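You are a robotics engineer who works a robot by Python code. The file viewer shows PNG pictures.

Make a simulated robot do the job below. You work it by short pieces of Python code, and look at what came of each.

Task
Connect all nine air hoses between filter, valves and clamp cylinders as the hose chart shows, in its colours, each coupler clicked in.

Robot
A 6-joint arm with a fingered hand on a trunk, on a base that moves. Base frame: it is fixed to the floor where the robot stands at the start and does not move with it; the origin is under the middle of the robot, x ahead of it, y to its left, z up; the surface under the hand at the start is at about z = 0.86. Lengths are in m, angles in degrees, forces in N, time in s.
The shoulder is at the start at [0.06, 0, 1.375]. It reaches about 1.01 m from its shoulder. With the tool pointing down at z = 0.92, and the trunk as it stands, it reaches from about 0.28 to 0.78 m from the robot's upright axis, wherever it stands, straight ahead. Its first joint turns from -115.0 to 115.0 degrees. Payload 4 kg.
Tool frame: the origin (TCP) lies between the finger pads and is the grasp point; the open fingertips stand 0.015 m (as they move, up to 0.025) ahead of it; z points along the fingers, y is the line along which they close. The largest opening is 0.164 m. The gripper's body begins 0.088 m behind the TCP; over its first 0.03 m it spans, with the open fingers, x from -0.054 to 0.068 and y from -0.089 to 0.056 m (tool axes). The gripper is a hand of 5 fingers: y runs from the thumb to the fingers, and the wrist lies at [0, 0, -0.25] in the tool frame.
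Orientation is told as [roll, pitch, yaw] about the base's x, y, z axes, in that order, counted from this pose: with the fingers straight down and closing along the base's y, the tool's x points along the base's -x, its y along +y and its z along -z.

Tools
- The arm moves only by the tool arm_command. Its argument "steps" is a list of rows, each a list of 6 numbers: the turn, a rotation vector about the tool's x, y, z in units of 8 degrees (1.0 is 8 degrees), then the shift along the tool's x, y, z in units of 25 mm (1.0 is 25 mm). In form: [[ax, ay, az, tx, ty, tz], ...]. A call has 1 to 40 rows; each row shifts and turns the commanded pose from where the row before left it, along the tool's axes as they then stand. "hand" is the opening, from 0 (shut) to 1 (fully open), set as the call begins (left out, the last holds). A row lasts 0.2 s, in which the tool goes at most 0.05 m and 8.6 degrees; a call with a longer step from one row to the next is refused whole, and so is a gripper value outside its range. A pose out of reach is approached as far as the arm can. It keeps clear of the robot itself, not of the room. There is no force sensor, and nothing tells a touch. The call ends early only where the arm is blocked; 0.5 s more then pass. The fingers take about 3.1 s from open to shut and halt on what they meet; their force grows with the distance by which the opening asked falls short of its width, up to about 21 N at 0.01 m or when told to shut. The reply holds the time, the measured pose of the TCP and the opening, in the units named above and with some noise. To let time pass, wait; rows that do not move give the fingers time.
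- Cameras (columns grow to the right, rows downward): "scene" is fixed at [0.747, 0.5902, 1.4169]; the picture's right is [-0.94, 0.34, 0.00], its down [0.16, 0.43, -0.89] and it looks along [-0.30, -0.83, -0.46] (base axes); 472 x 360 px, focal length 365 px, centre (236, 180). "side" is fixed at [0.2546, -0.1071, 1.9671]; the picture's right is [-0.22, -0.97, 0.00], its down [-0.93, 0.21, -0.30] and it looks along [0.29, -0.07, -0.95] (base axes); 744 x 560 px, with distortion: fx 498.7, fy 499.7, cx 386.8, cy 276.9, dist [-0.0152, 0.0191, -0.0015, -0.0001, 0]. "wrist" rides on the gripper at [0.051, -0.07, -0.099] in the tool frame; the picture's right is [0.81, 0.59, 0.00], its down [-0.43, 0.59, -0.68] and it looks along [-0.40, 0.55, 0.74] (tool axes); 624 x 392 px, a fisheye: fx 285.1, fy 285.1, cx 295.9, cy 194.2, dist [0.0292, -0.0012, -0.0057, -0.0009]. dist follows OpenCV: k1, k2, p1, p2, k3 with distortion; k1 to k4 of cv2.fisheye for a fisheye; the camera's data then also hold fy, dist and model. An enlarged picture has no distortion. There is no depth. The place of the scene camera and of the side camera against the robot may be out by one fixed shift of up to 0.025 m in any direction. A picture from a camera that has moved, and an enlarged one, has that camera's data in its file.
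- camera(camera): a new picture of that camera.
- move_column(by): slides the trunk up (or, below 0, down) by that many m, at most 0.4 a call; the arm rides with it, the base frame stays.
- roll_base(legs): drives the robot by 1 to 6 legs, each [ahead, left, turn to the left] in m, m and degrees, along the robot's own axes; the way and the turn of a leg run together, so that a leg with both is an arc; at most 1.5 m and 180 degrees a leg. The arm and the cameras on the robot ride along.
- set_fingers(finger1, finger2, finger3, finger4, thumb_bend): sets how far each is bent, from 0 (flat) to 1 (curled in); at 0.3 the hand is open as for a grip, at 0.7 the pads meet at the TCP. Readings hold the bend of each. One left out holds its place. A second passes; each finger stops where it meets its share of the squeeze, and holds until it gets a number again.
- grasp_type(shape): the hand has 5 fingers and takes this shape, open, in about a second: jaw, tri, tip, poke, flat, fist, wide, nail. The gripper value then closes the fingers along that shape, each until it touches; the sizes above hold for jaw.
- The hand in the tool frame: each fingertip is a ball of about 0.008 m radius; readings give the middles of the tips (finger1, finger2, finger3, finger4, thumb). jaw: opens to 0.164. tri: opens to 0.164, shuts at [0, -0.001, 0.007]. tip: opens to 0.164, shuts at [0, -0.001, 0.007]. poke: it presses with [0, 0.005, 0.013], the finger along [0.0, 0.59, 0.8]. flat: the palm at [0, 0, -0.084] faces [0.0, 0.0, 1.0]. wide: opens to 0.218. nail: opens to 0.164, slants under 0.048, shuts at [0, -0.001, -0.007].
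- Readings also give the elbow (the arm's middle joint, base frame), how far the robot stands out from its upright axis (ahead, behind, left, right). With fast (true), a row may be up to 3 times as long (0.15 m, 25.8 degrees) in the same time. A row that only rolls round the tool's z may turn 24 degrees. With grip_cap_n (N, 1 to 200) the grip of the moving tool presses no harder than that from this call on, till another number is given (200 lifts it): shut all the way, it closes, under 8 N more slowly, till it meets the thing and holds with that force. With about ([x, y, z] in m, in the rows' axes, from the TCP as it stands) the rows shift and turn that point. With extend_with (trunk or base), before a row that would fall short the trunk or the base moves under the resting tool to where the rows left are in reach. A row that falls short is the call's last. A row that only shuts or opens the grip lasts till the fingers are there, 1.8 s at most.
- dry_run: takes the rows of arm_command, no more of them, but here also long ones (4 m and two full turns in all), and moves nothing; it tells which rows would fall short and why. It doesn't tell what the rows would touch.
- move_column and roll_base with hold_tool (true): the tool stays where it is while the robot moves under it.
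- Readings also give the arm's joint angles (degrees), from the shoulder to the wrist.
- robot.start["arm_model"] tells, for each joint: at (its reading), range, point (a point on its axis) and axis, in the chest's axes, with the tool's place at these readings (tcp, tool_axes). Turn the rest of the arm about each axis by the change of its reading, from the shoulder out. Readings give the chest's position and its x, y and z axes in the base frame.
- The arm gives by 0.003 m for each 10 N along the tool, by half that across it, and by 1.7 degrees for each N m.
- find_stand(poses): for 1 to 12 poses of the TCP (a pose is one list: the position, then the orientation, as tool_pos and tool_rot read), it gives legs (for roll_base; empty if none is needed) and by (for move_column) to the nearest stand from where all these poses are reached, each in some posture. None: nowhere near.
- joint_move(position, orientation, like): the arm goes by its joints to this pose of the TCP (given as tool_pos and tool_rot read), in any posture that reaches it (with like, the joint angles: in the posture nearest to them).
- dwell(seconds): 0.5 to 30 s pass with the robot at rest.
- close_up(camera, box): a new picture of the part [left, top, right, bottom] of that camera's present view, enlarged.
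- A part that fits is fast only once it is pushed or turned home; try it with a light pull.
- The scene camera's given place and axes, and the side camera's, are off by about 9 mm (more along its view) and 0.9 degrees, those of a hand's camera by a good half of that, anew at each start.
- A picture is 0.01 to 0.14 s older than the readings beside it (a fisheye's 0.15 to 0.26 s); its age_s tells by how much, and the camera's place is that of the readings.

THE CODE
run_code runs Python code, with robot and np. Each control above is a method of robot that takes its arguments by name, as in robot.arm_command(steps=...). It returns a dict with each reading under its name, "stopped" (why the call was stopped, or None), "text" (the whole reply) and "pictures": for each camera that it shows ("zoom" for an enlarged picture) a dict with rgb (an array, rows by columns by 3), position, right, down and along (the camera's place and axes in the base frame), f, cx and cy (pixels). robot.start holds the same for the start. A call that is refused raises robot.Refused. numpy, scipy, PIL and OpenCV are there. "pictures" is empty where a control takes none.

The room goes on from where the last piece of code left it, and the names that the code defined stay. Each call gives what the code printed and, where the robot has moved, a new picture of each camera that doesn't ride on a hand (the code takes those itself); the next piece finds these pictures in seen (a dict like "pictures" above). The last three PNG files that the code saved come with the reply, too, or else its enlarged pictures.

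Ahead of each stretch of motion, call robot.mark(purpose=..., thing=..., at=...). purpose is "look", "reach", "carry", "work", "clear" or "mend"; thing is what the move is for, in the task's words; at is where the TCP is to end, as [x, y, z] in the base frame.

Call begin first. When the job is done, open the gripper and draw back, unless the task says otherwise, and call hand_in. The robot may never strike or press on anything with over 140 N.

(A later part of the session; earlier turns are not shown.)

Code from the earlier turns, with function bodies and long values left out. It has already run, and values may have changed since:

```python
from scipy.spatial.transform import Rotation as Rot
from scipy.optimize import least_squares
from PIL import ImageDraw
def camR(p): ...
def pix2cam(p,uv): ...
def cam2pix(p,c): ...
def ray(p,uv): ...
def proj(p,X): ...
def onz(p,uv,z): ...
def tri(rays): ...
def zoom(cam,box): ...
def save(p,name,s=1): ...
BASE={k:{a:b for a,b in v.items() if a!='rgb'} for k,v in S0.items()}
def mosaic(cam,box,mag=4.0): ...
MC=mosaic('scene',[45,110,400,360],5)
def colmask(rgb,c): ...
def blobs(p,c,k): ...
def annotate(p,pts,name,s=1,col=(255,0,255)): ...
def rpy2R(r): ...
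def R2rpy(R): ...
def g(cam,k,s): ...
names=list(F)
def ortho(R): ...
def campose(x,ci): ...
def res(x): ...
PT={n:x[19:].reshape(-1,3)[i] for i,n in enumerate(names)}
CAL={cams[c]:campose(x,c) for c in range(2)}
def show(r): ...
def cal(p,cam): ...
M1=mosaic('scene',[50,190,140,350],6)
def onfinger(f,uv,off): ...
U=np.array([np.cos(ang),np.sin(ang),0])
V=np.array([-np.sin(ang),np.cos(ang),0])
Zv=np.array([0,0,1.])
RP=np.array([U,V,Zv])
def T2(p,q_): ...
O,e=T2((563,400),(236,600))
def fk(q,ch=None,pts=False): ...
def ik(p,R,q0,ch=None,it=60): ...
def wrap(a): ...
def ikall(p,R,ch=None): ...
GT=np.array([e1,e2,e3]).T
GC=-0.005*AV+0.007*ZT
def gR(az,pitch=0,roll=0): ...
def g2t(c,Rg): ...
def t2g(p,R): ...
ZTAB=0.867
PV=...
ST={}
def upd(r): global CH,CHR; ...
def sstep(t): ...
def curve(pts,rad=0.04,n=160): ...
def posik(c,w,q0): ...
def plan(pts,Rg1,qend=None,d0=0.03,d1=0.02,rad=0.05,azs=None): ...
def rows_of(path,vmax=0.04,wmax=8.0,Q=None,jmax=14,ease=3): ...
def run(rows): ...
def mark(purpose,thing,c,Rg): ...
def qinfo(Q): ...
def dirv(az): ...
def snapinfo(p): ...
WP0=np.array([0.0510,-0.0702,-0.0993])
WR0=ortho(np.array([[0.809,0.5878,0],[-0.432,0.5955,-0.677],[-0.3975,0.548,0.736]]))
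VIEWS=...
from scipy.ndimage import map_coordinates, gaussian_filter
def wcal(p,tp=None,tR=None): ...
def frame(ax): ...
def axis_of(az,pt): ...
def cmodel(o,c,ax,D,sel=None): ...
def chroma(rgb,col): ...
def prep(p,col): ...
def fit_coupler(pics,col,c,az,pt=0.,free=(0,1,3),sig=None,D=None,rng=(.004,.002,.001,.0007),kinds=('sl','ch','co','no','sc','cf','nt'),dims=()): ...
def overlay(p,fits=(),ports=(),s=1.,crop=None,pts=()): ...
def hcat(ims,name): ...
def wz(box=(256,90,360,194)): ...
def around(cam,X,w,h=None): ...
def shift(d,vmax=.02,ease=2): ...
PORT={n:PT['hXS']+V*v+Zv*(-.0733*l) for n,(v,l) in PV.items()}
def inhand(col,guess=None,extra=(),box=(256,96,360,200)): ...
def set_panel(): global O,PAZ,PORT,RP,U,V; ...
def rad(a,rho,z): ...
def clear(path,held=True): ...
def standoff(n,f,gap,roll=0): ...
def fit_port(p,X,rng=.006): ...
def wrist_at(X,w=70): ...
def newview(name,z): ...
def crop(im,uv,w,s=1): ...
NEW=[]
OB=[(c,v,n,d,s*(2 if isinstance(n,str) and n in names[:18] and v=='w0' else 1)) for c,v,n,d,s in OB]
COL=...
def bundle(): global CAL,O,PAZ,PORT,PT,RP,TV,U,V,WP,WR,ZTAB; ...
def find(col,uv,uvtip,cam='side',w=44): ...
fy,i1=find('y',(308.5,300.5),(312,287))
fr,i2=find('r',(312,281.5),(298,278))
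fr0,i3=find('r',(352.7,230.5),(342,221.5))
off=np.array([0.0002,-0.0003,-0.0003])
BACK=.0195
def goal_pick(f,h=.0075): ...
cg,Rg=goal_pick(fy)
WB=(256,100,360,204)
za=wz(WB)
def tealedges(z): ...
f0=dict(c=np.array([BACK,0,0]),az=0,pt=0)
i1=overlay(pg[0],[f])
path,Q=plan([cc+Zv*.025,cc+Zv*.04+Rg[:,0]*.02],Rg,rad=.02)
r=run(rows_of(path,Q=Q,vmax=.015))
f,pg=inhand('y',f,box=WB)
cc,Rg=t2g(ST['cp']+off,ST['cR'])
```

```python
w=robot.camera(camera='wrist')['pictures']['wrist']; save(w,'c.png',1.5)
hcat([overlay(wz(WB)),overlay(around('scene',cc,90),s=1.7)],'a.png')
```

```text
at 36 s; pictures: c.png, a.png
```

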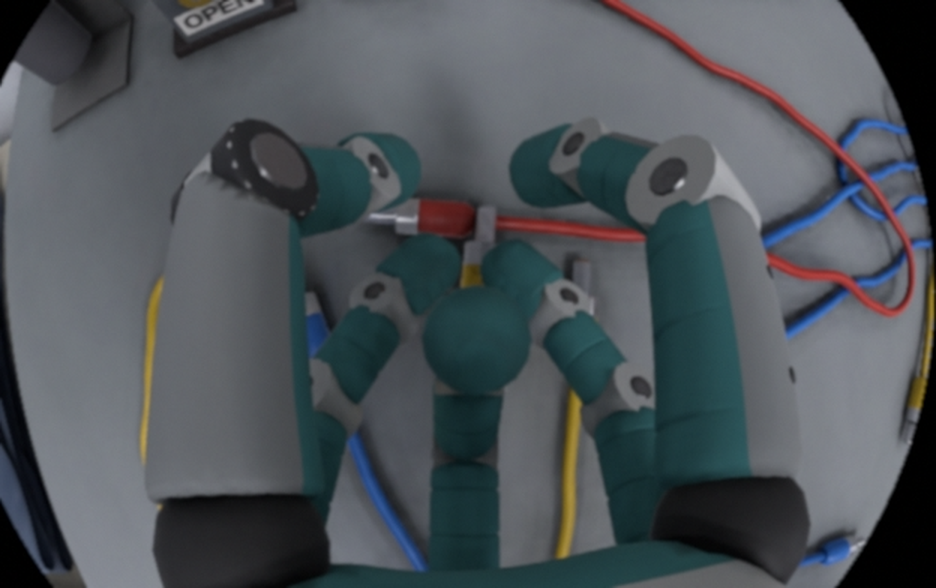

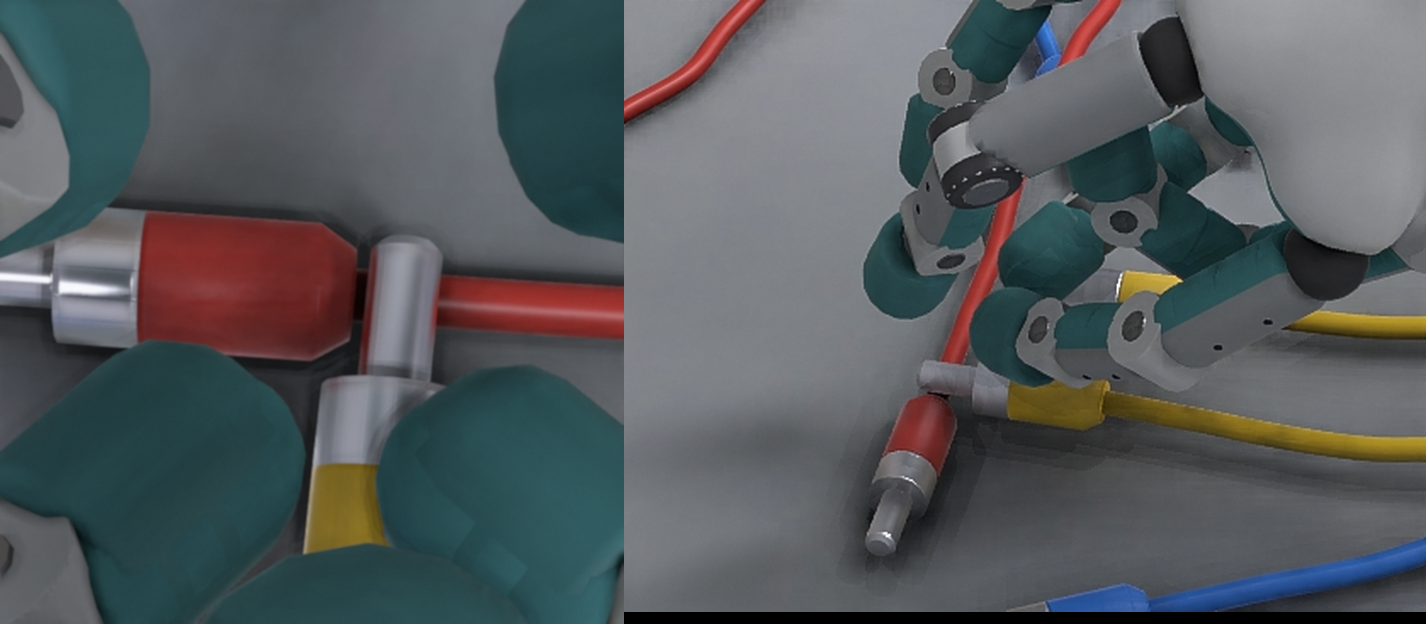

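```python
mark('mend','yellow hose, coupler for CLAMP X OPEN',cc-Zv*.035,Rg)
r=upd(robot.set_fingers(finger2=0.62,finger4=0.62)); show(r)
z_=wz((262,105,366,209)); zw=wcal(z_,ST['cp']+off,ST['cR']); zsc=around('scene',cc-Zv*.03,45)
c0=tri([ray(zw,[(380-36),385-30]),ray(zsc,np.array([(1495-1248),385])/1.4)]); print(c0)
hcat([overlay(zw),overlay(zsc,s=1.7)],'a.png')
```

```text
{'clock': 37.0, 'tool_pos': [0.6081, 0.0042, 0.9177], 'tool_rot': [-41.8, 25.7, 89.9], 'gripper_width': 0.0262, 'bend': [0.57, 0.62, 1.0, 0.61, 0.57], 'stopped': None}
tips [[0.0324, -0.011, 0.0067], [0.0131, 0.0202, 0.0061], [0.0132, -0.0173, -0.047], [-0.0225, -0.008, 0.0078], [0.0003, -0.0353, 0.0069]]
(array([ 0.6218, -0.0163,  0.8402]), [0.002612451216127812, 0.0026124512161276527])
at 37 s; pictures: scene, side, a.png
```

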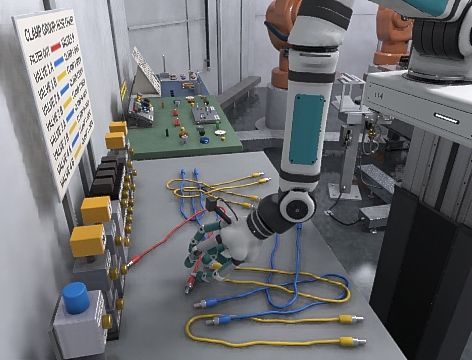

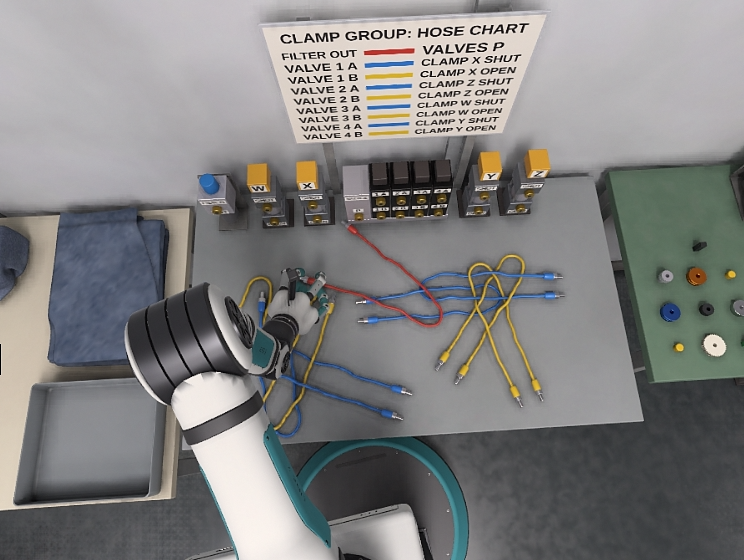

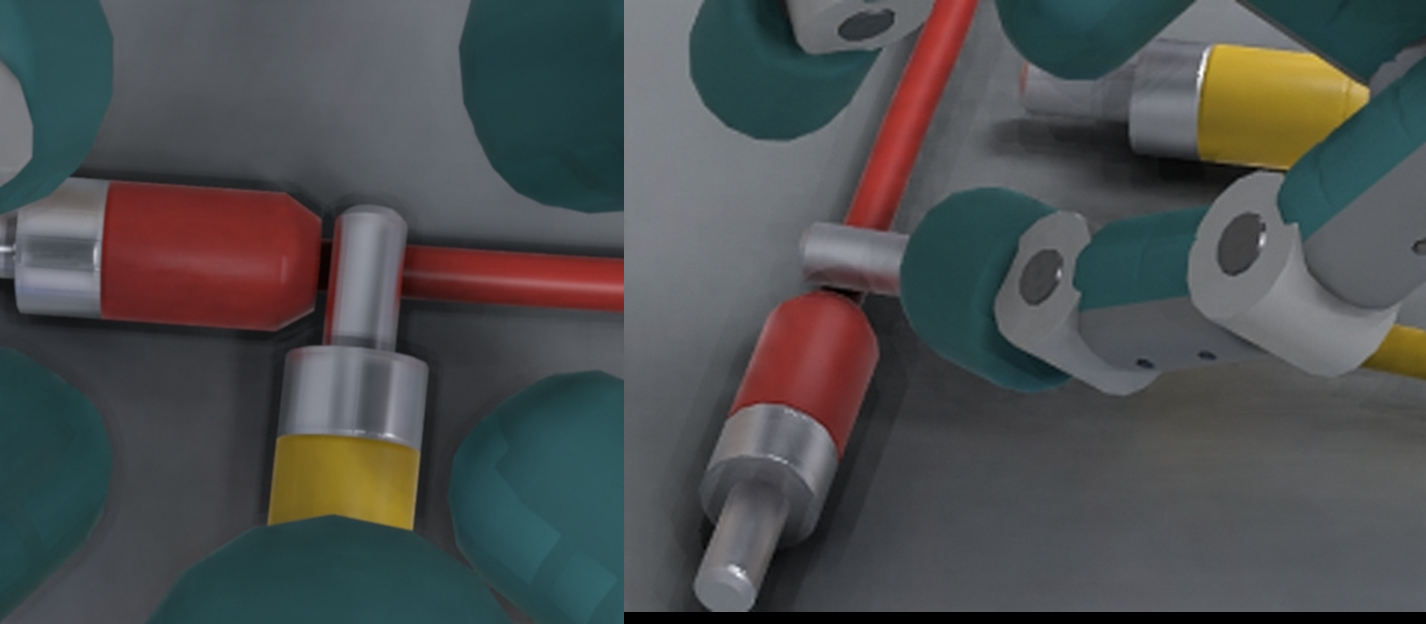

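```python
X,e=tri([ray(zw,[371,222]),ray(zsc,np.array([(806-624),254])/1.7)]); print('nose tip',X,e)
f=fit_coupler([zw,zsc],'y',X-axis_of(-30,11)*.014,-30,11,free=(0,1,2,3,4),sig=[.003,.003,.003,5,4],rng=(.002,.001,.0007)); print({k:v for k,v in f.items() if k not in('obs','D')},f['c'][2]-ZTAB)
hcat([overlay(zw,[f]),overlay(zsc,[f],s=1.7)],'a.png')
```

```text
nose tip [ 0.6311 -0.0206  0.874 ] [0.0004260676433643667, 0.0004260676433644998]
{'c': array([ 0.619 , -0.0132,  0.8736]), 'az': np.float64(-30.804952351620713), 'pt': np.float64(7.9642554931247025), 'sd': array([0.1127, 0.1053, 0.2072, 0.2498, 1.0379]), 'n': [49, 15], 'inl': 0.8405797101449275} 0.012193369765628681
at 37 s; pictures: a.png
```

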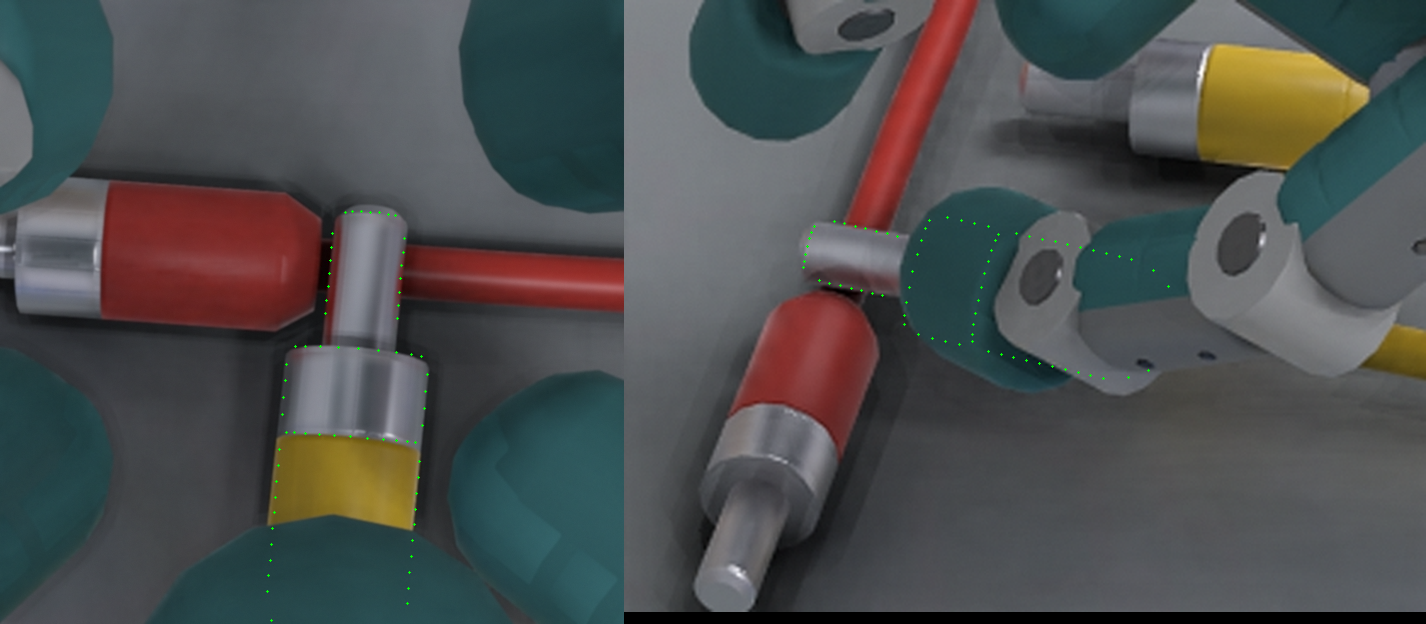

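```python
Rg=gR(f['az'],7); cg=f['c']-axis_of(f['az'],8)*BACK; cg[2]=ZTAB+.0087
mark('mend','yellow hose, coupler for CLAMP X OPEN',cg,Rg)
path,Q=plan([cg-off+Zv*.022,cg-off],Rg,d0=0,d1=.015,rad=.015); qinfo(Q); clear(path,False)
r=run(rows_of(path,Q=Q,vmax=.015))
f,pg=inhand('y',f0,box=WB); i0=overlay(pg[0],[f])
r=upd(robot.set_fingers(finger2=0.7,finger4=0.7)); show(r)
f,pg=inhand('y',f,box=WB); i1=overlay(pg[0],[f])
r=upd(robot.dwell(seconds=1.5)); show(r)
f,pg=inhand('y',f,box=WB); i2=overlay(pg[0],[f])
hcat([i0,i1,i2],'a.png')
```

```text
q min [-16.  65. 107.  40. -56. 142.] max [-13.  75. 113.  46. -46. 146.] end [-16.  75. 107.  46. -56. 146.] ok True
max u (mm) [-123. -124. -126. -127. -128. -130. -130. -131. -131. -131. -131.] worst -123
min h (mm) [38. 35. 31. 27. 23. 19. 15. 11.  7.  3. -1.] worst -1
nose pitch [0, 1, 2, 3, 5, 6, 7, 7, 7, 7, 7]
t 38.5 pinch [ 0.6032 -0.0031  0.8706] err(mm,g-frame) [0.9 0.3 0.1] rot [0.09 0.05 0.16] q [-15.6  74.9 106.8  45.4 -56.2 145.7]
in hand: collar front [16.7  0.3  4.1] yaw -1.0 pitch 1.7 sd [0.12 0.03 0.35 0.11 0.61] [62] 0.97
{'clock': 39.9, 'tool_pos': [0.6006, -0.0017, 0.8787], 'tool_rot': [-49.0, 28.7, 81.9], 'gripper_width': 0.026, 'bend': [0.57, 0.64, 1.0, 0.68, 0.57], 'stopped': None}
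tips [[0.0324, -0.011, 0.0067], [0.0115, 0.0157, 0.008], [0.0132, -0.0173, -0.047], [-0.0092, -0.0038, 0.0073], [0.0003, -0.0353, 0.0069]]
in hand: collar front [17.9 -4.8  1.5] yaw -4.4 pitch 3.9 sd [0.2  0.06 0.52 0.16 0.83] [54] 0.98
{'clock': 41.7, 'tool_pos': [0.6006, -0.0018, 0.8788], 'tool_rot': [-49.0, 28.7, 81.8], 'gripper_width': 0.026, 'bend': [0.57, 0.63, 1.0, 0.69, 0.57], 'stopped': None}
tips [[0.0324, -0.011, 0.0067], [0.0115, 0.0165, 0.009], [0.0132, -0.0173, -0.047], [-0.008, -0.0033, 0.0075], [0.0003, -0.0353, 0.0069]]
in hand: collar front [17.9 -6.4  2.4] yaw -3.7 pitch 4.1 sd [0.21 0.06 0.54 0.16 0.91] [51] 0.96
at 42 s; pictures: scene, side, a.png
```

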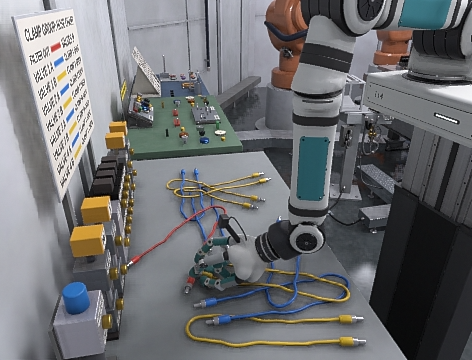

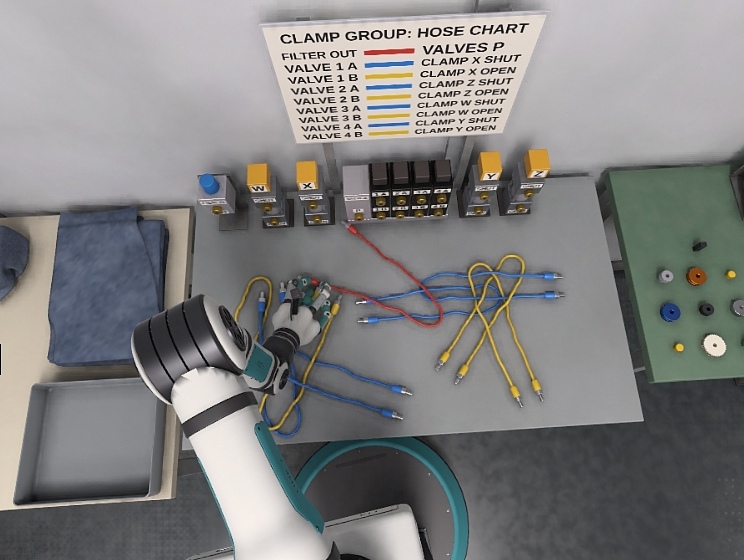

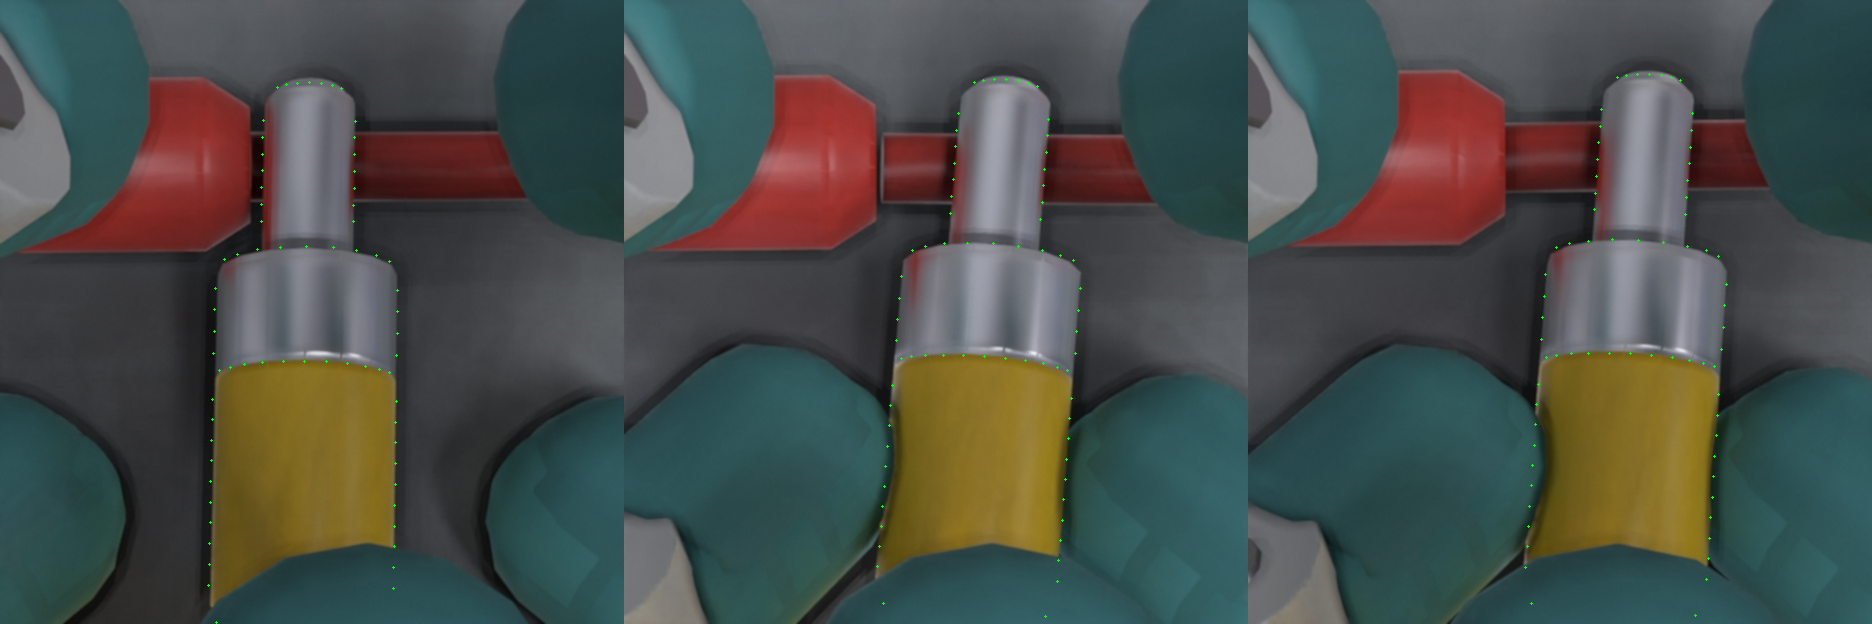

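```python
r=shift(Zv*.0015); show(r)
f,pg=inhand('y',f,box=WB); i0=overlay(pg[0],[f])
r=upd(robot.set_fingers(finger2=0.7,finger4=0.7)); show(r)
f,pg=inhand('y',f,box=WB); i1=overlay(pg[0],[f])
r=upd(robot.dwell(seconds=1.0)); show(r)
f,pg=inhand('y',f,box=WB); i2=overlay(pg[0],[f])
hcat([i0,i1,i2],'a.png')
```

```text
t 42.7 pinch [ 0.6023 -0.0035  0.8717] err(mm,g-frame) [ 0.3 -0.4 -0.3] rot [0.04 0.13 0.02] q [-15.6  74.7 107.1  45.4 -56.2 145.8]
{'clock': 42.7, 'tool_pos': [0.5999, -0.002, 0.8798], 'tool_rot': [-49.0, 28.7, 81.9], 'gripper_width': 0.026, 'bend': [0.57, 0.63, 1.0, 0.69, 0.57], 'stopped': None}
tips [[0.0324, -0.011, 0.0067], [0.0115, 0.0165, 0.009], [0.0132, -0.0173, -0.047], [-0.0088, -0.0027, 0.007], [0.0003, -0.0353, 0.0069]]
in hand: collar front [18.  -6.5  1.5] yaw -4.0 pitch 3.6 sd [0.22 0.07 0.58 0.18 0.88] [49] 0.96
{'clock': 44.4, 'tool_pos': [0.5998, -0.0019, 0.88], 'tool_rot': [-49.0, 28.7, 81.8], 'gripper_width': 0.026, 'bend': [0.57, 0.63, 1.0, 0.69, 0.57], 'stopped': None}
tips [[0.0324, -0.011, 0.0067], [0.0109, 0.0147, 0.0116], [0.0132, -0.0173, -0.047], [-0.0088, -0.0027, 0.007], [0.0003, -0.0353, 0.0069]]
in hand: collar front [19.2 -3.9  1.1] yaw -0.6 pitch 4.0 sd [0.19 0.05 0.49 0.14 0.8 ] [52] 0.98
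{'clock': 45.4, 'tool_pos': [0.5999, -0.0019, 0.88], 'tool_rot': [-49.0, 28.7, 81.8], 'gripper_width': 0.026, 'bend': [0.57, 0.63, 1.0, 0.69, 0.57], 'stopped': None}
tips [[0.0324, -0.011, 0.0067], [0.0109, 0.0147, 0.0116], [0.0132, -0.0173, -0.047], [-0.0088, -0.0027, 0.007], [0.0003, -0.0353, 0.0069]]
in hand: collar front [18.8 -3.5  1.5] yaw 1.7 pitch 2.9 sd [0.26 0.06 0.66 0.21 0.91] [54] 0.97
at 45 s; pictures: scene, side, a.png
```

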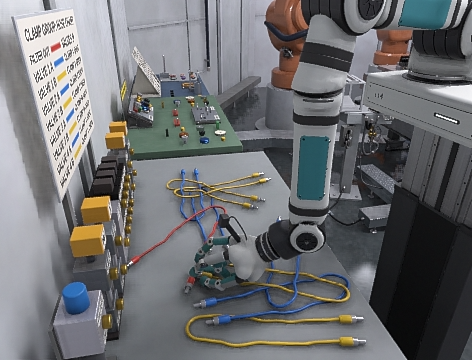

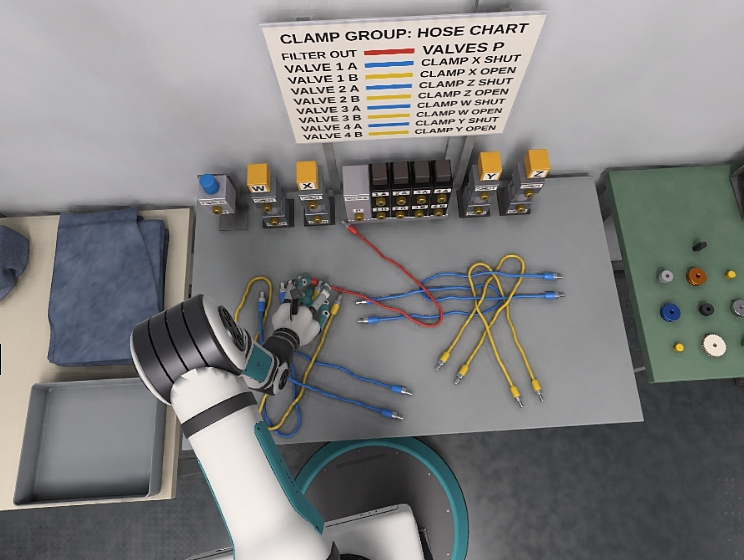

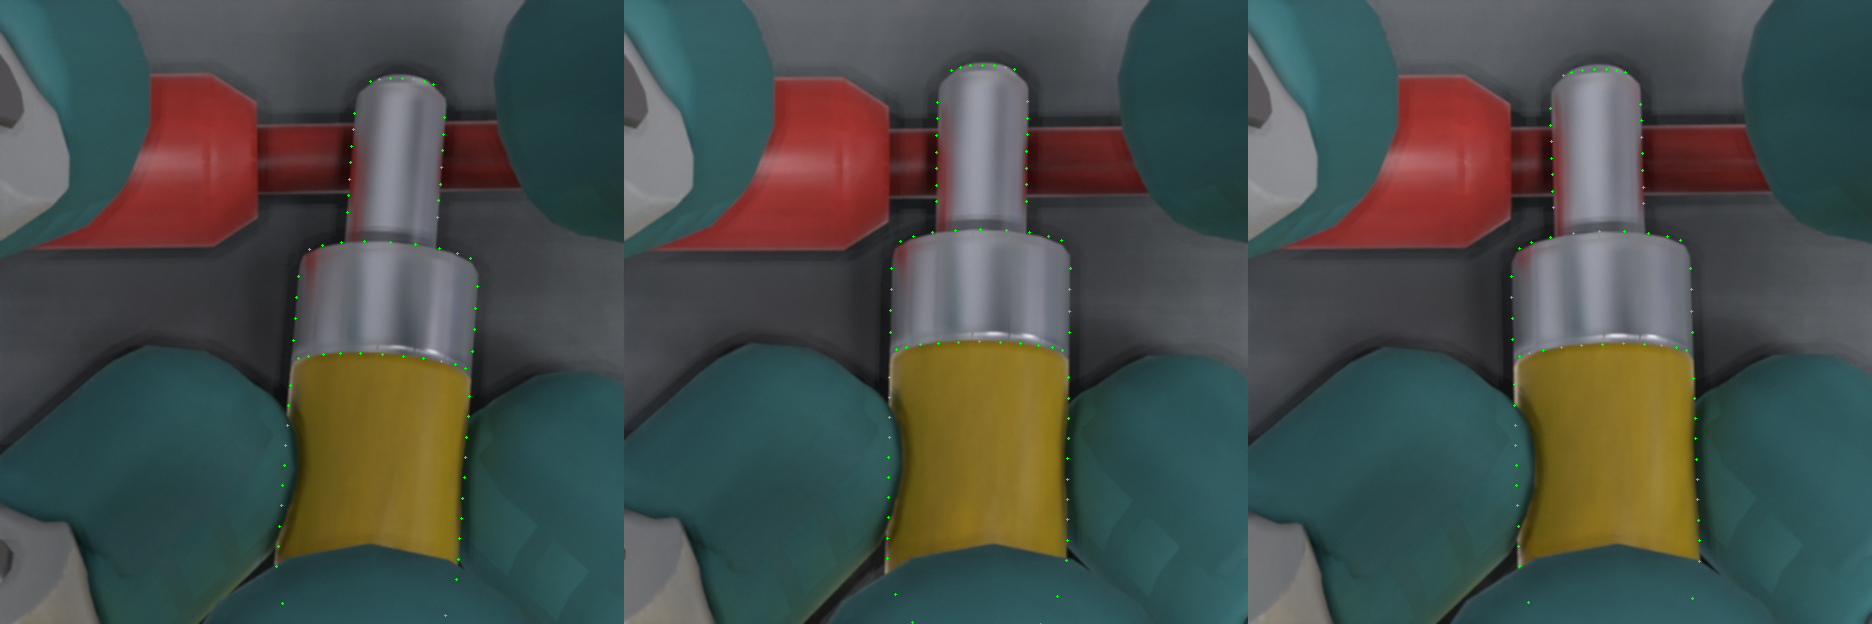

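```python
def tipsg(): 
    t=(ST['tips']-GC)@GT*1000; print('  f2',np.round(t[1],1),'f4',np.round(t[3],1),ST['bend'])
ims=[]
for dz in (.002,.003,.005):
    r=shift(Zv*dz,vmax=.002,ease=1); tipsg()
    f,pg=inhand('y',f,box=WB); ims.append(overlay(pg[0],[f]))
hcat(ims,'a.png')
cc,Rg=t2g(ST['cp']+off,ST['cR']); save(around('scene',cc,45),'b.png',1.5)
```

```text
t 46.1 pinch [ 0.6032 -0.0039  0.8719] err(mm,g-frame) [ 1.1 -0.3 -2.2] rot [ 0.02  0.13 -0.08] q [-15.6  74.5 107.2  45.4 -56.1 145.6]
  f2 [  3.1 -17.5  -3.4] f4 [1.3 8.7 1.5] [0.57, 0.63, 1.0, 0.69, 0.57]
in hand: collar front [18.9 -3.6  0.9] yaw 1.7 pitch 3.0 sd [0.25 0.06 0.64 0.2  0.89] [52] 1.0
t 47.7 pinch [ 0.6033 -0.0033  0.8758] err(mm,g-frame) [ 1.   0.3 -1.2] rot [ 0.02  0.13 -0.08] q [-15.6  73.9 107.8  45.4 -56.1 145.7]
  f2 [  3.1 -17.5  -3.4] f4 [1.3 8.7 1.5] [0.57, 0.63, 1.0, 0.69, 0.57]
in hand: collar front [18.7 -4.   0.7] yaw 0.7 pitch 2.1 sd [0.26 0.07 0.67 0.22 0.94] [53] 0.95
t 48.7 pinch [ 0.6027 -0.0031  0.8808] err(mm,g-frame) [ 0.3  0.2 -1.2] rot [ 0.02  0.13 -0.08] q [-15.6  73.  108.6  45.4 -56.  145.6]
  f2 [  3.1 -17.5  -3.4] f4 [1.3 8.7 1.5] [0.57, 0.63, 1.0, 0.69, 0.57]
in hand: collar front [18.7 -3.9  0.6] yaw 1.6 pitch 1.3 sd [0.28 0.07 0.71 0.22 0.88] [55] 0.97
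at 49 s; pictures: scene, side, a.png, b.png
```

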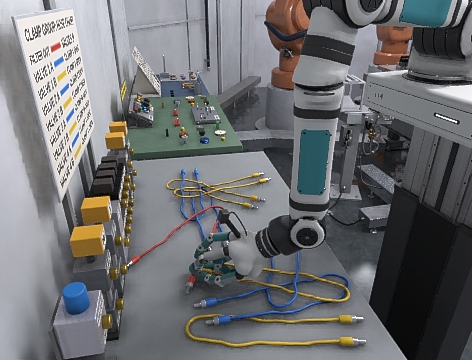

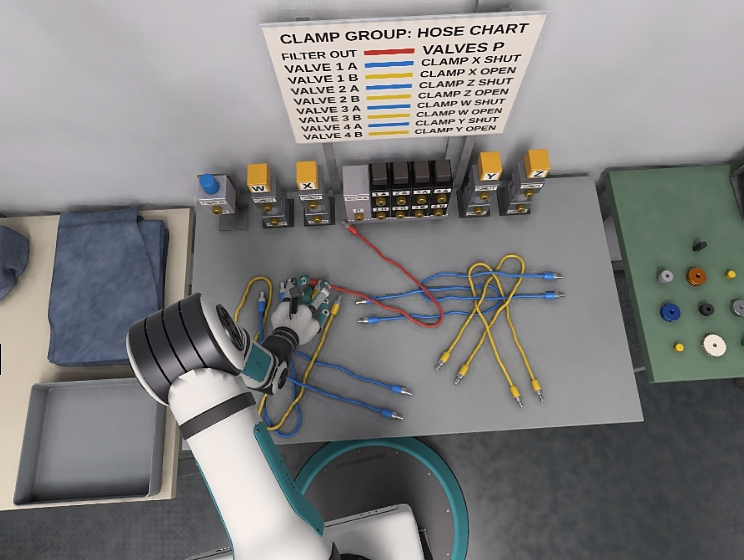

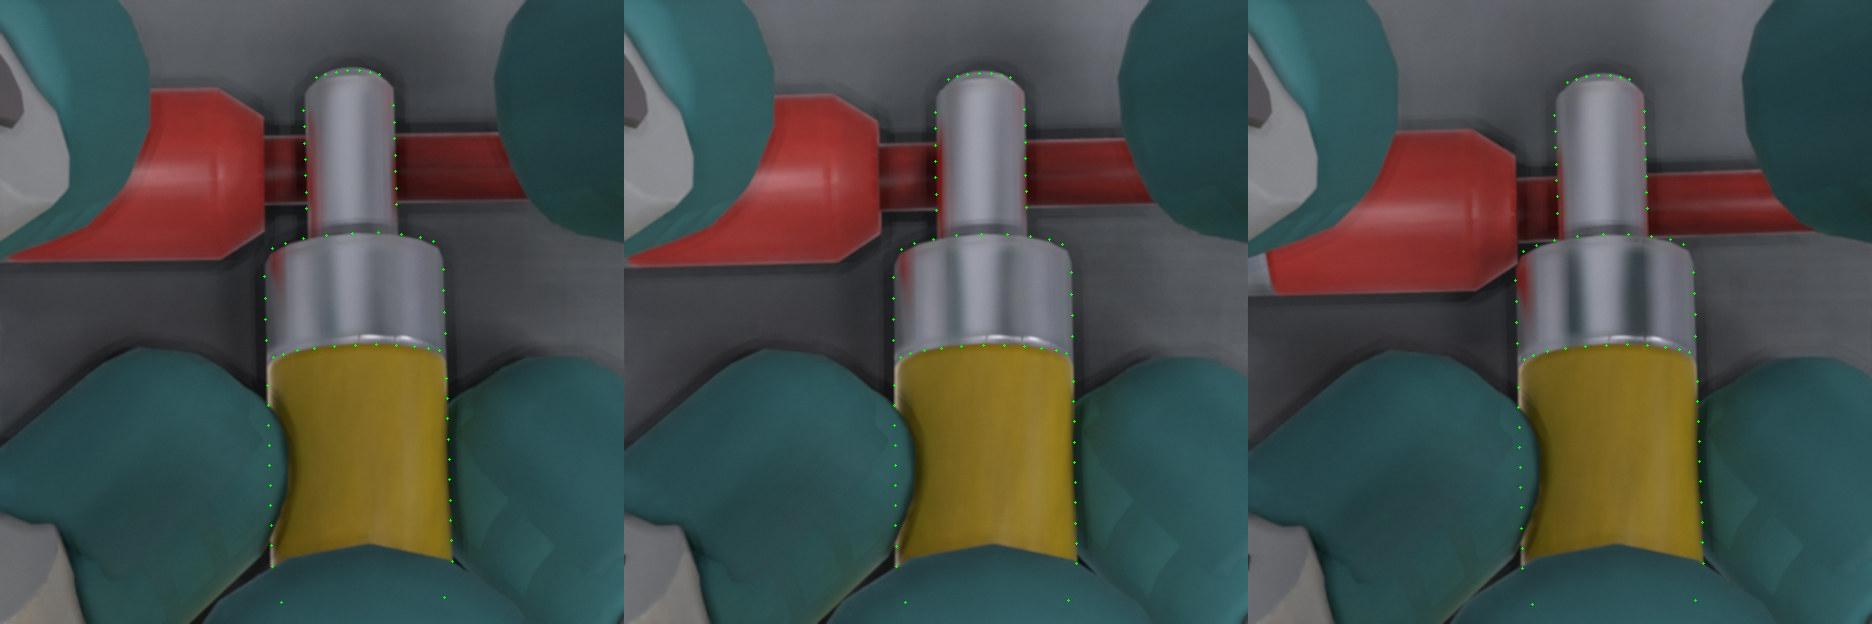

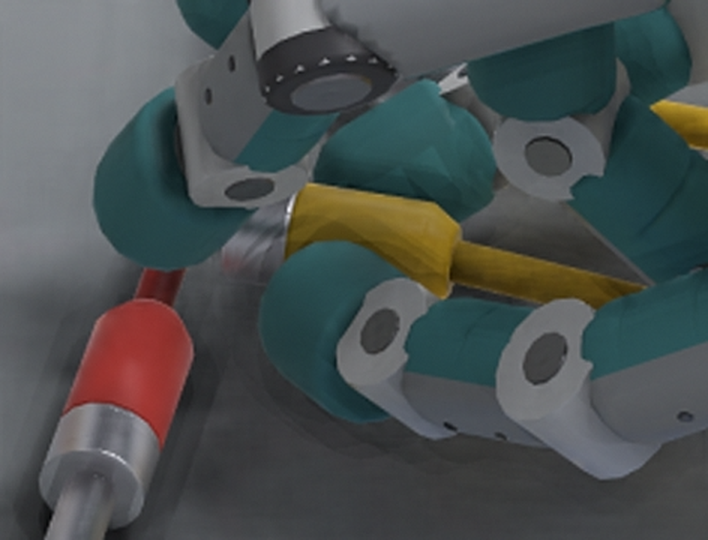

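```python
c1,Rg1=standoff('XO',f,.018); print(c1,ikall(*g2t(c1,Rg1)))
mark('carry','yellow hose, coupler for CLAMP X OPEN',PORT['XO']-U*.02,Rg1)
cc,Rg=t2g(ST['cp'],ST['cR'])
path,Q=plan([cc+Zv*.018+Rg[:,0]*.004,c1-off-U*.03,c1-off],Rg1,d0=.01,d1=.02,rad=.04); qinfo(Q); clear(path)
ims=[]
for a,b in ((0,45),(45,95)):
    r=run(rows_of(path[a:b+1],Q=Q[a:b+1],vmax=.008,wmax=3)); tipsg()
    f,pg=inhand('y',f,box=WB); ims.append(overlay(pg[0],[f]))
    if f['n'][0]<30 or f['c'][2]<-.004: break
hcat(ims,'a.png')
```

```text
[ 0.7133 -0.033   0.9082] [(array([  -0.,   68.,   99., -165.,   34.,  -41.]), False), (array([ -0.,  68.,  99.,  15., -34., 139.]), True)]
q min [-16.  67.  99.  14. -56. 139.] max [ -0.  73. 110.  46. -34. 145.] end [ -0.  68.  99.  15. -34. 139.] ok True
max u (mm) [-128. -123. -112. -100.  -87.  -74.  -61.  -49.  -36.  -23.  -11.] worst -11
min h (mm) [11. 21. 27. 31. 33. 34. 35. 36. 37. 37. 37.] worst 11
nose pitch [7, 7, 6, 5, 4, 2, 1, 0, -1, -1, -1]
t 50.9 pinch [ 0.6278 -0.0096  0.9021] err(mm,g-frame) [0.3 1.8 0.4] rot [-0.16  0.12 -0.02] q [-11.6  69.1 109.5  39.  -51.9 142.5]
  f2 [  3.1 -17.5  -3.4] f4 [0.1 9.  1. ] [0.57, 0.63, 1.0, 0.69, 0.57]
in hand: collar front [18.9 -4.   0.3] yaw 2.1 pitch 4.5 sd [0.24 0.06 0.62 0.18 0.84] [48] 0.92
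t 53.5 pinch [ 0.6657 -0.0227  0.9072] err(mm,g-frame) [ 1.7 -0.4  0.9] rot [-0.11  0.06  0.04] q [ -4.5  66.8 107.2  23.6 -43.6 140.3]
  f2 [  3.1 -17.5  -3.4] f4 [1.2 9.3 0.9] [0.57, 0.63, 1.0, 0.69, 0.57]
in hand: collar front [18.2 -4.2  2.6] yaw 0.1 pitch 4.7 sd [0.27 0.08 0.71 0.2  0.88] [53] 0.97
at 54 s; pictures: scene, side, a.png
```

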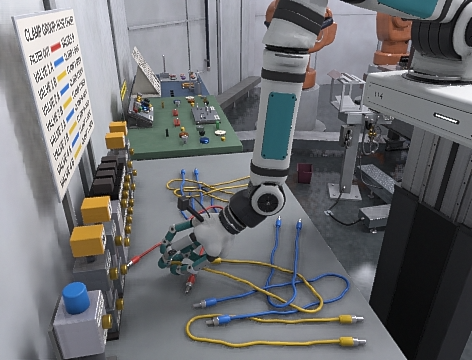

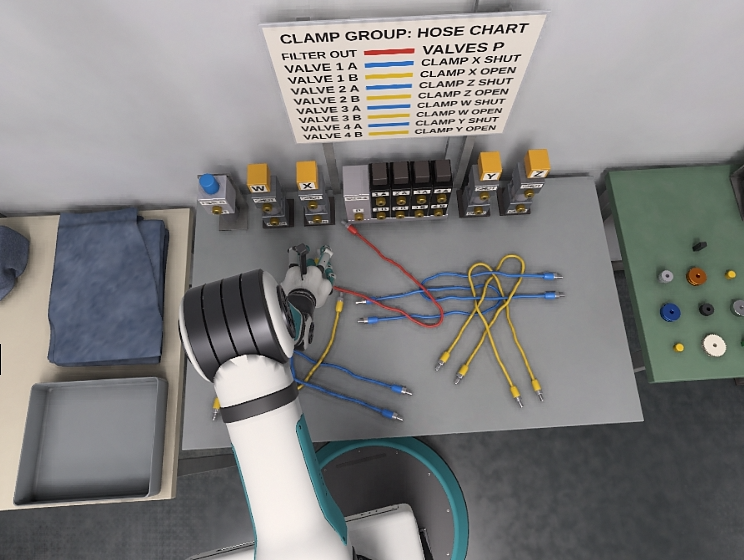

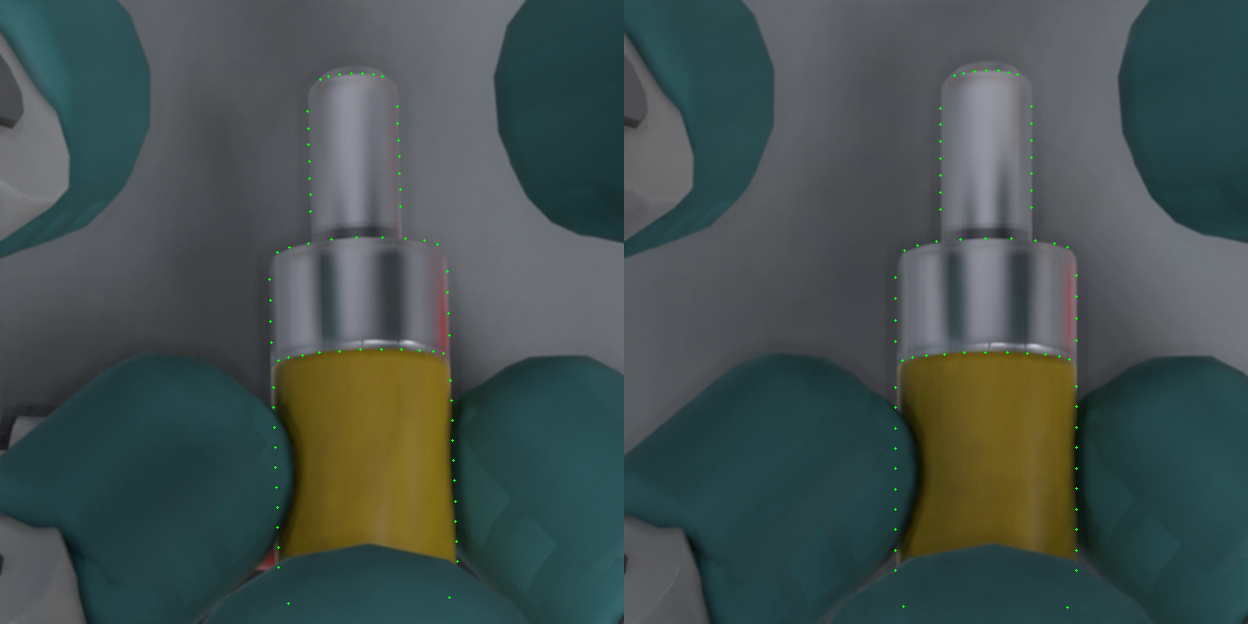

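```python
fh=dict(c=np.array([.0186,-.0041,.001]),az=0.5,pt=4)
c1,Rg1=standoff('XO',fh,.016)
path,Q=plan([c1-off],Rg1,d0=0,d1=.01); clear(path)
r=run(rows_of(path,Q=Q,vmax=.01,wmax=3)); tipsg()
def look_port(n,col,g_,scene=True,side=False):
    cc,Rg=t2g(ST['cp']+off,ST['cR']); X=PORT[n]
    z=wz((250,48,370,200)); zw=wcal(z,ST['cp']+off,ST['cR']); out=dict(z=z,zw=zw)
    mid=(X+cc+Rg@g_['c'])/2
    if scene: out['sc']=around('scene',mid,min(60,365*.085/np.linalg.norm(mid-CAL['scene'][0])))
    if side: out['sd']=around('side',mid,40)
    return out
L=look_port('XO','y',fh,side=True)
cc,Rg=t2g(ST['cp']+off,ST['cR']); fw=dict(c=cc+Rg@fh['c'],az=PAZ,pt=0)
hcat([overlay(L['zw'],[fw],[PORT['XO']],s=1.3),overlay(L['sc'],[fw],[PORT['XO']],s=1.6),overlay(L['sd'],[fw],[PORT['XO']],s=.5)],'a.png')
```

```text
max u (mm) [-61. -56. -51. -46. -40. -35. -30. -25. -19. -14.  -9.] worst -9
min h (mm) [35. 35. 36. 36. 36. 36. 37. 37. 37. 38. 38.] worst 35
nose pitch [1, 1, 0, -1, -1, -2, -3, -4, -4, -4, -4]
t 56.5 pinch [ 0.7158 -0.0336  0.9088] err(mm,g-frame) [ 0.9 -0.3 -0.1] rot [0.17 0.17 0.03] q [  0.5  66.5  98.4  13.2 -29.1 139.4]
  f2 [  3.1 -17.5  -3.4] f4 [1.2 9.3 0.9] [0.57, 0.63, 1.0, 0.69, 0.57]
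at 57 s; pictures: scene, side, a.png
```

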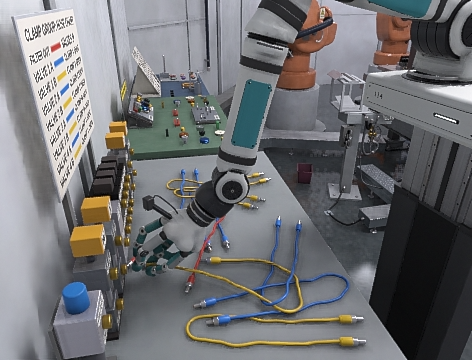

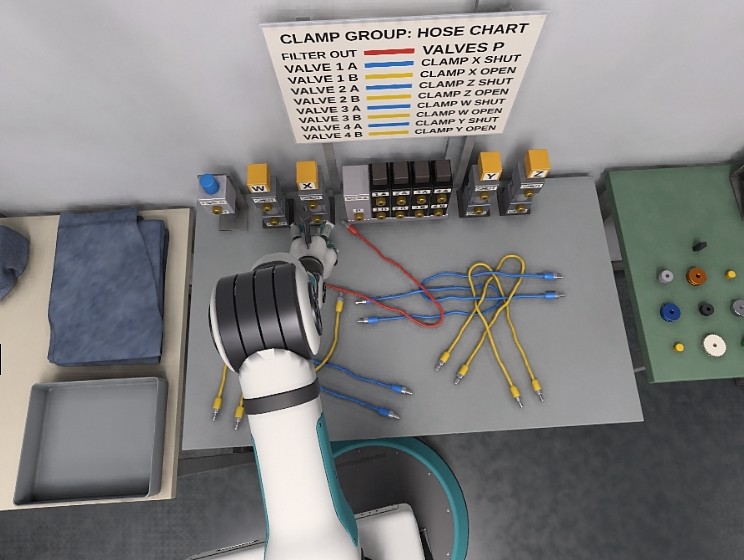

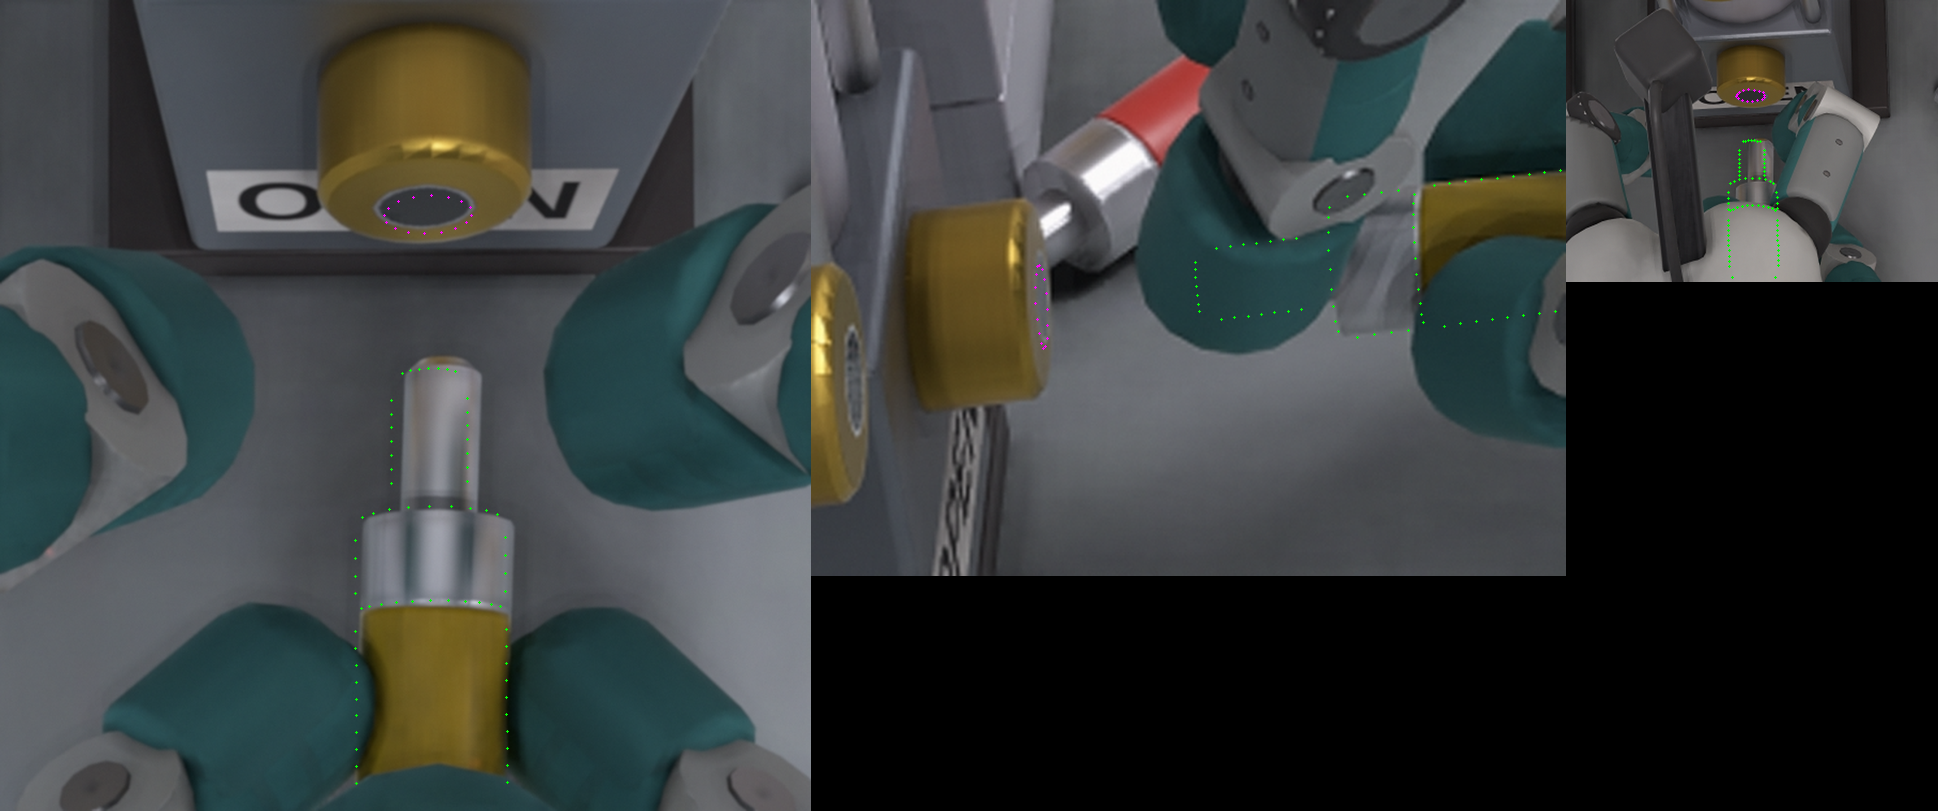

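```python
def boss_pts(o,X,rb=.0101,L=.013,bev=.0012):
    P=[];T=[]
    for s in np.linspace(.0025,L-.001,7):
        x=X+U*s; v=o-x; w=v-(v@U)*U; w/=np.linalg.norm(w); b=np.cross(U,w)
        for sg in(1,-1): P.append(x+b*sg*rb); T.append(U)
    v=o-X; w=v-(v@U)*U; w/=np.linalg.norm(w); b=np.cross(U,w)
    for a in np.radians(np.linspace(-55,55,7)):
        P.append(X+U*L+rb*(w*np.cos(a)+b*np.sin(a))); T.append(-w*np.sin(a)+b*np.cos(a))
        P.append(X+(rb-bev)*(-w*np.cos(a)+b*np.sin(a))); T.append(w*np.sin(a)+b*np.cos(a))
    return np.array(P),np.array(T)
def fit_boss(p,X):
    prep(p,'y'); o=np.array(p['position']); P,T=boss_pts(o,X); uv=proj(p,P); t=proj(p,P+T*1e-4)-uv; t/=np.linalg.norm(t,axis=1)[:,None]; n=np.c_[t[:,1],-t[:,0]]
    mid=proj(p,X+U*.0065)[0]; n*=np.sign(((uv-mid)*n).sum(1))[:,None]; ppm=p['f']/((X-o)@np.array(p['along'])); d=np.zeros(2)
    for rg in(.0025,.0012):
        m=max(2.5,rg*ppm); ss=np.arange(-m,m+.01,.25); ob=[]
        for i in range(len(P)):
            v=map_coordinates(p['_ch'],(uv[i]+d+ss[:,None]*n[i]).T[::-1],order=1,mode='nearest'); g_=-np.gradient(v)*4; j=np.argmax(g_)
            if g_[j]>.03 and 0<j<len(ss)-1: ob.append((n[i],ss[j]+d@n[i]))
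        if len(ob)<8: return None
        N=np.array([a for a,b in ob]); e=np.array([b for a,b in ob]); so=least_squares(lambda y:np.r_[N@y[:2]+y[2]-e,y[2]*2],np.r_[d,0],loss='cauchy',f_scale=.5); d=so.x[:2]
    c=proj(p,X)[0]+d; dd=ray(p,c)[1][0]; return dict(uv=c,X=o+dd*((X-o)@dd),n=len(ob),grow=so.x[2]/ppm,rms=np.median(np.abs(so.fun))/ppm)
MCc=cal(MC,'scene'); BOSS={}
im=overlay(MCc,s=1); d=ImageDraw.Draw(im)
for n in PV:
    b=fit_boss(MCc,PORT[n])
    if b is None: print(n,'none'); continue
    BOSS[n]=b; print(n,np.round(RP@(b['X']-PORT[n])*1000,1),b['n'],round(b['grow']*1000,2),round(b['rms']*1000,2))
    for u,v in proj(MCc,boss_pts(CAL['scene'][0],b['X'])[0]): d.point((u,v),fill=(255,0,255))
hcat([im.crop((330,170,490,570)).resize((400,1000)),im.crop((260,600,460,1110)).resize((392,1000))],'a.png')
mark('work','yellow hose, coupler into CLAMP X OPEN',PORT['XO']-U*.019,Rg1)
r=upd(robot.set_fingers(finger1=0.615,thumb_bend=0.615)); show(r); tipsg(); print((ST['tips']-GC)@GT*1000)
L=look_port('XO','y',fh)
hcat([overlay(L['zw'],[fw],[PORT['XO']],s=1.1),overlay(L['sc'],[fw],[PORT['XO']],s=1.6)],'b.png')
```

```text
F [-0.8 -0.9  0.7] 28 0.03 0.07
WS [-0.8 -0.9  0.9] 25 -0.02 0.13
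WO [-0.6 -0.8  0.7] 24 -0.04 0.08
XS [-0.8 -0.8  1. ] 21 0.01 0.09
XO [-0.8 -0.9  0.9] 21 -0.02 0.05
P [-0.6 -0.8  1. ] 21 -0.04 0.09
1B [-0.2 -0.7  1. ] 22 -0.09 0.09
2B [-0.2 -0.6  1. ] 23 -0.14 0.13
3B [-0.2 -0.6  0.9] 23 -0.21 0.16
4B [-0.2 -0.6  1. ] 22 -0.16 0.13
1A [-0.2 -0.5  0.9] 23 -0.16 0.14
2A [ 0.2 -0.5  0.9] 19 -0.3 0.07
3A [-0.2 -0.5  1. ] 20 -0.23 0.2
4A [ 0.5 -0.7  1.5] 19 -0.61 0.2
YS [-0.7 -0.6  1.1] 23 -0.11 0.11
YO [-0.5 -0.6  1. ] 22 -0.01 0.15
ZS [-1.  -0.5  0.9] 22 0.29 0.19
ZO [-0.3 -0.5  1. ] 22 -0.17 0.13
{'clock': 57.7, 'tool_pos': [0.7147, -0.0334, 0.9175], 'tool_rot': [-37.9, 23.9, 107.6], 'gripper_width': 0.0166, 'bend': [0.61, 0.61, 1.0, 0.7, 0.61], 'stopped': None}
tips [[0.0251, -0.0077, 0.0072], [0.0124, 0.0168, 0.0113], [0.0132, -0.0173, -0.047], [-0.006, -0.0021, 0.0066], [-0.0004, -0.027, 0.0068]]
  f2 [  2.3 -19.9  -3.8] f4 [1.8 6.1 2.6] [0.61, 0.61, 1.0, 0.7, 0.61]
[[ 17.5345 -15.7804  19.1752]
 [  2.3237 -19.9066  -3.8455]
 [-22.2274  -0.5103  56.0157]
 [  1.8254   6.0885   2.6251]
 [ 17.6558  16.1938  19.9077]]
at 58 s; pictures: scene, side, a.png, b.png
```

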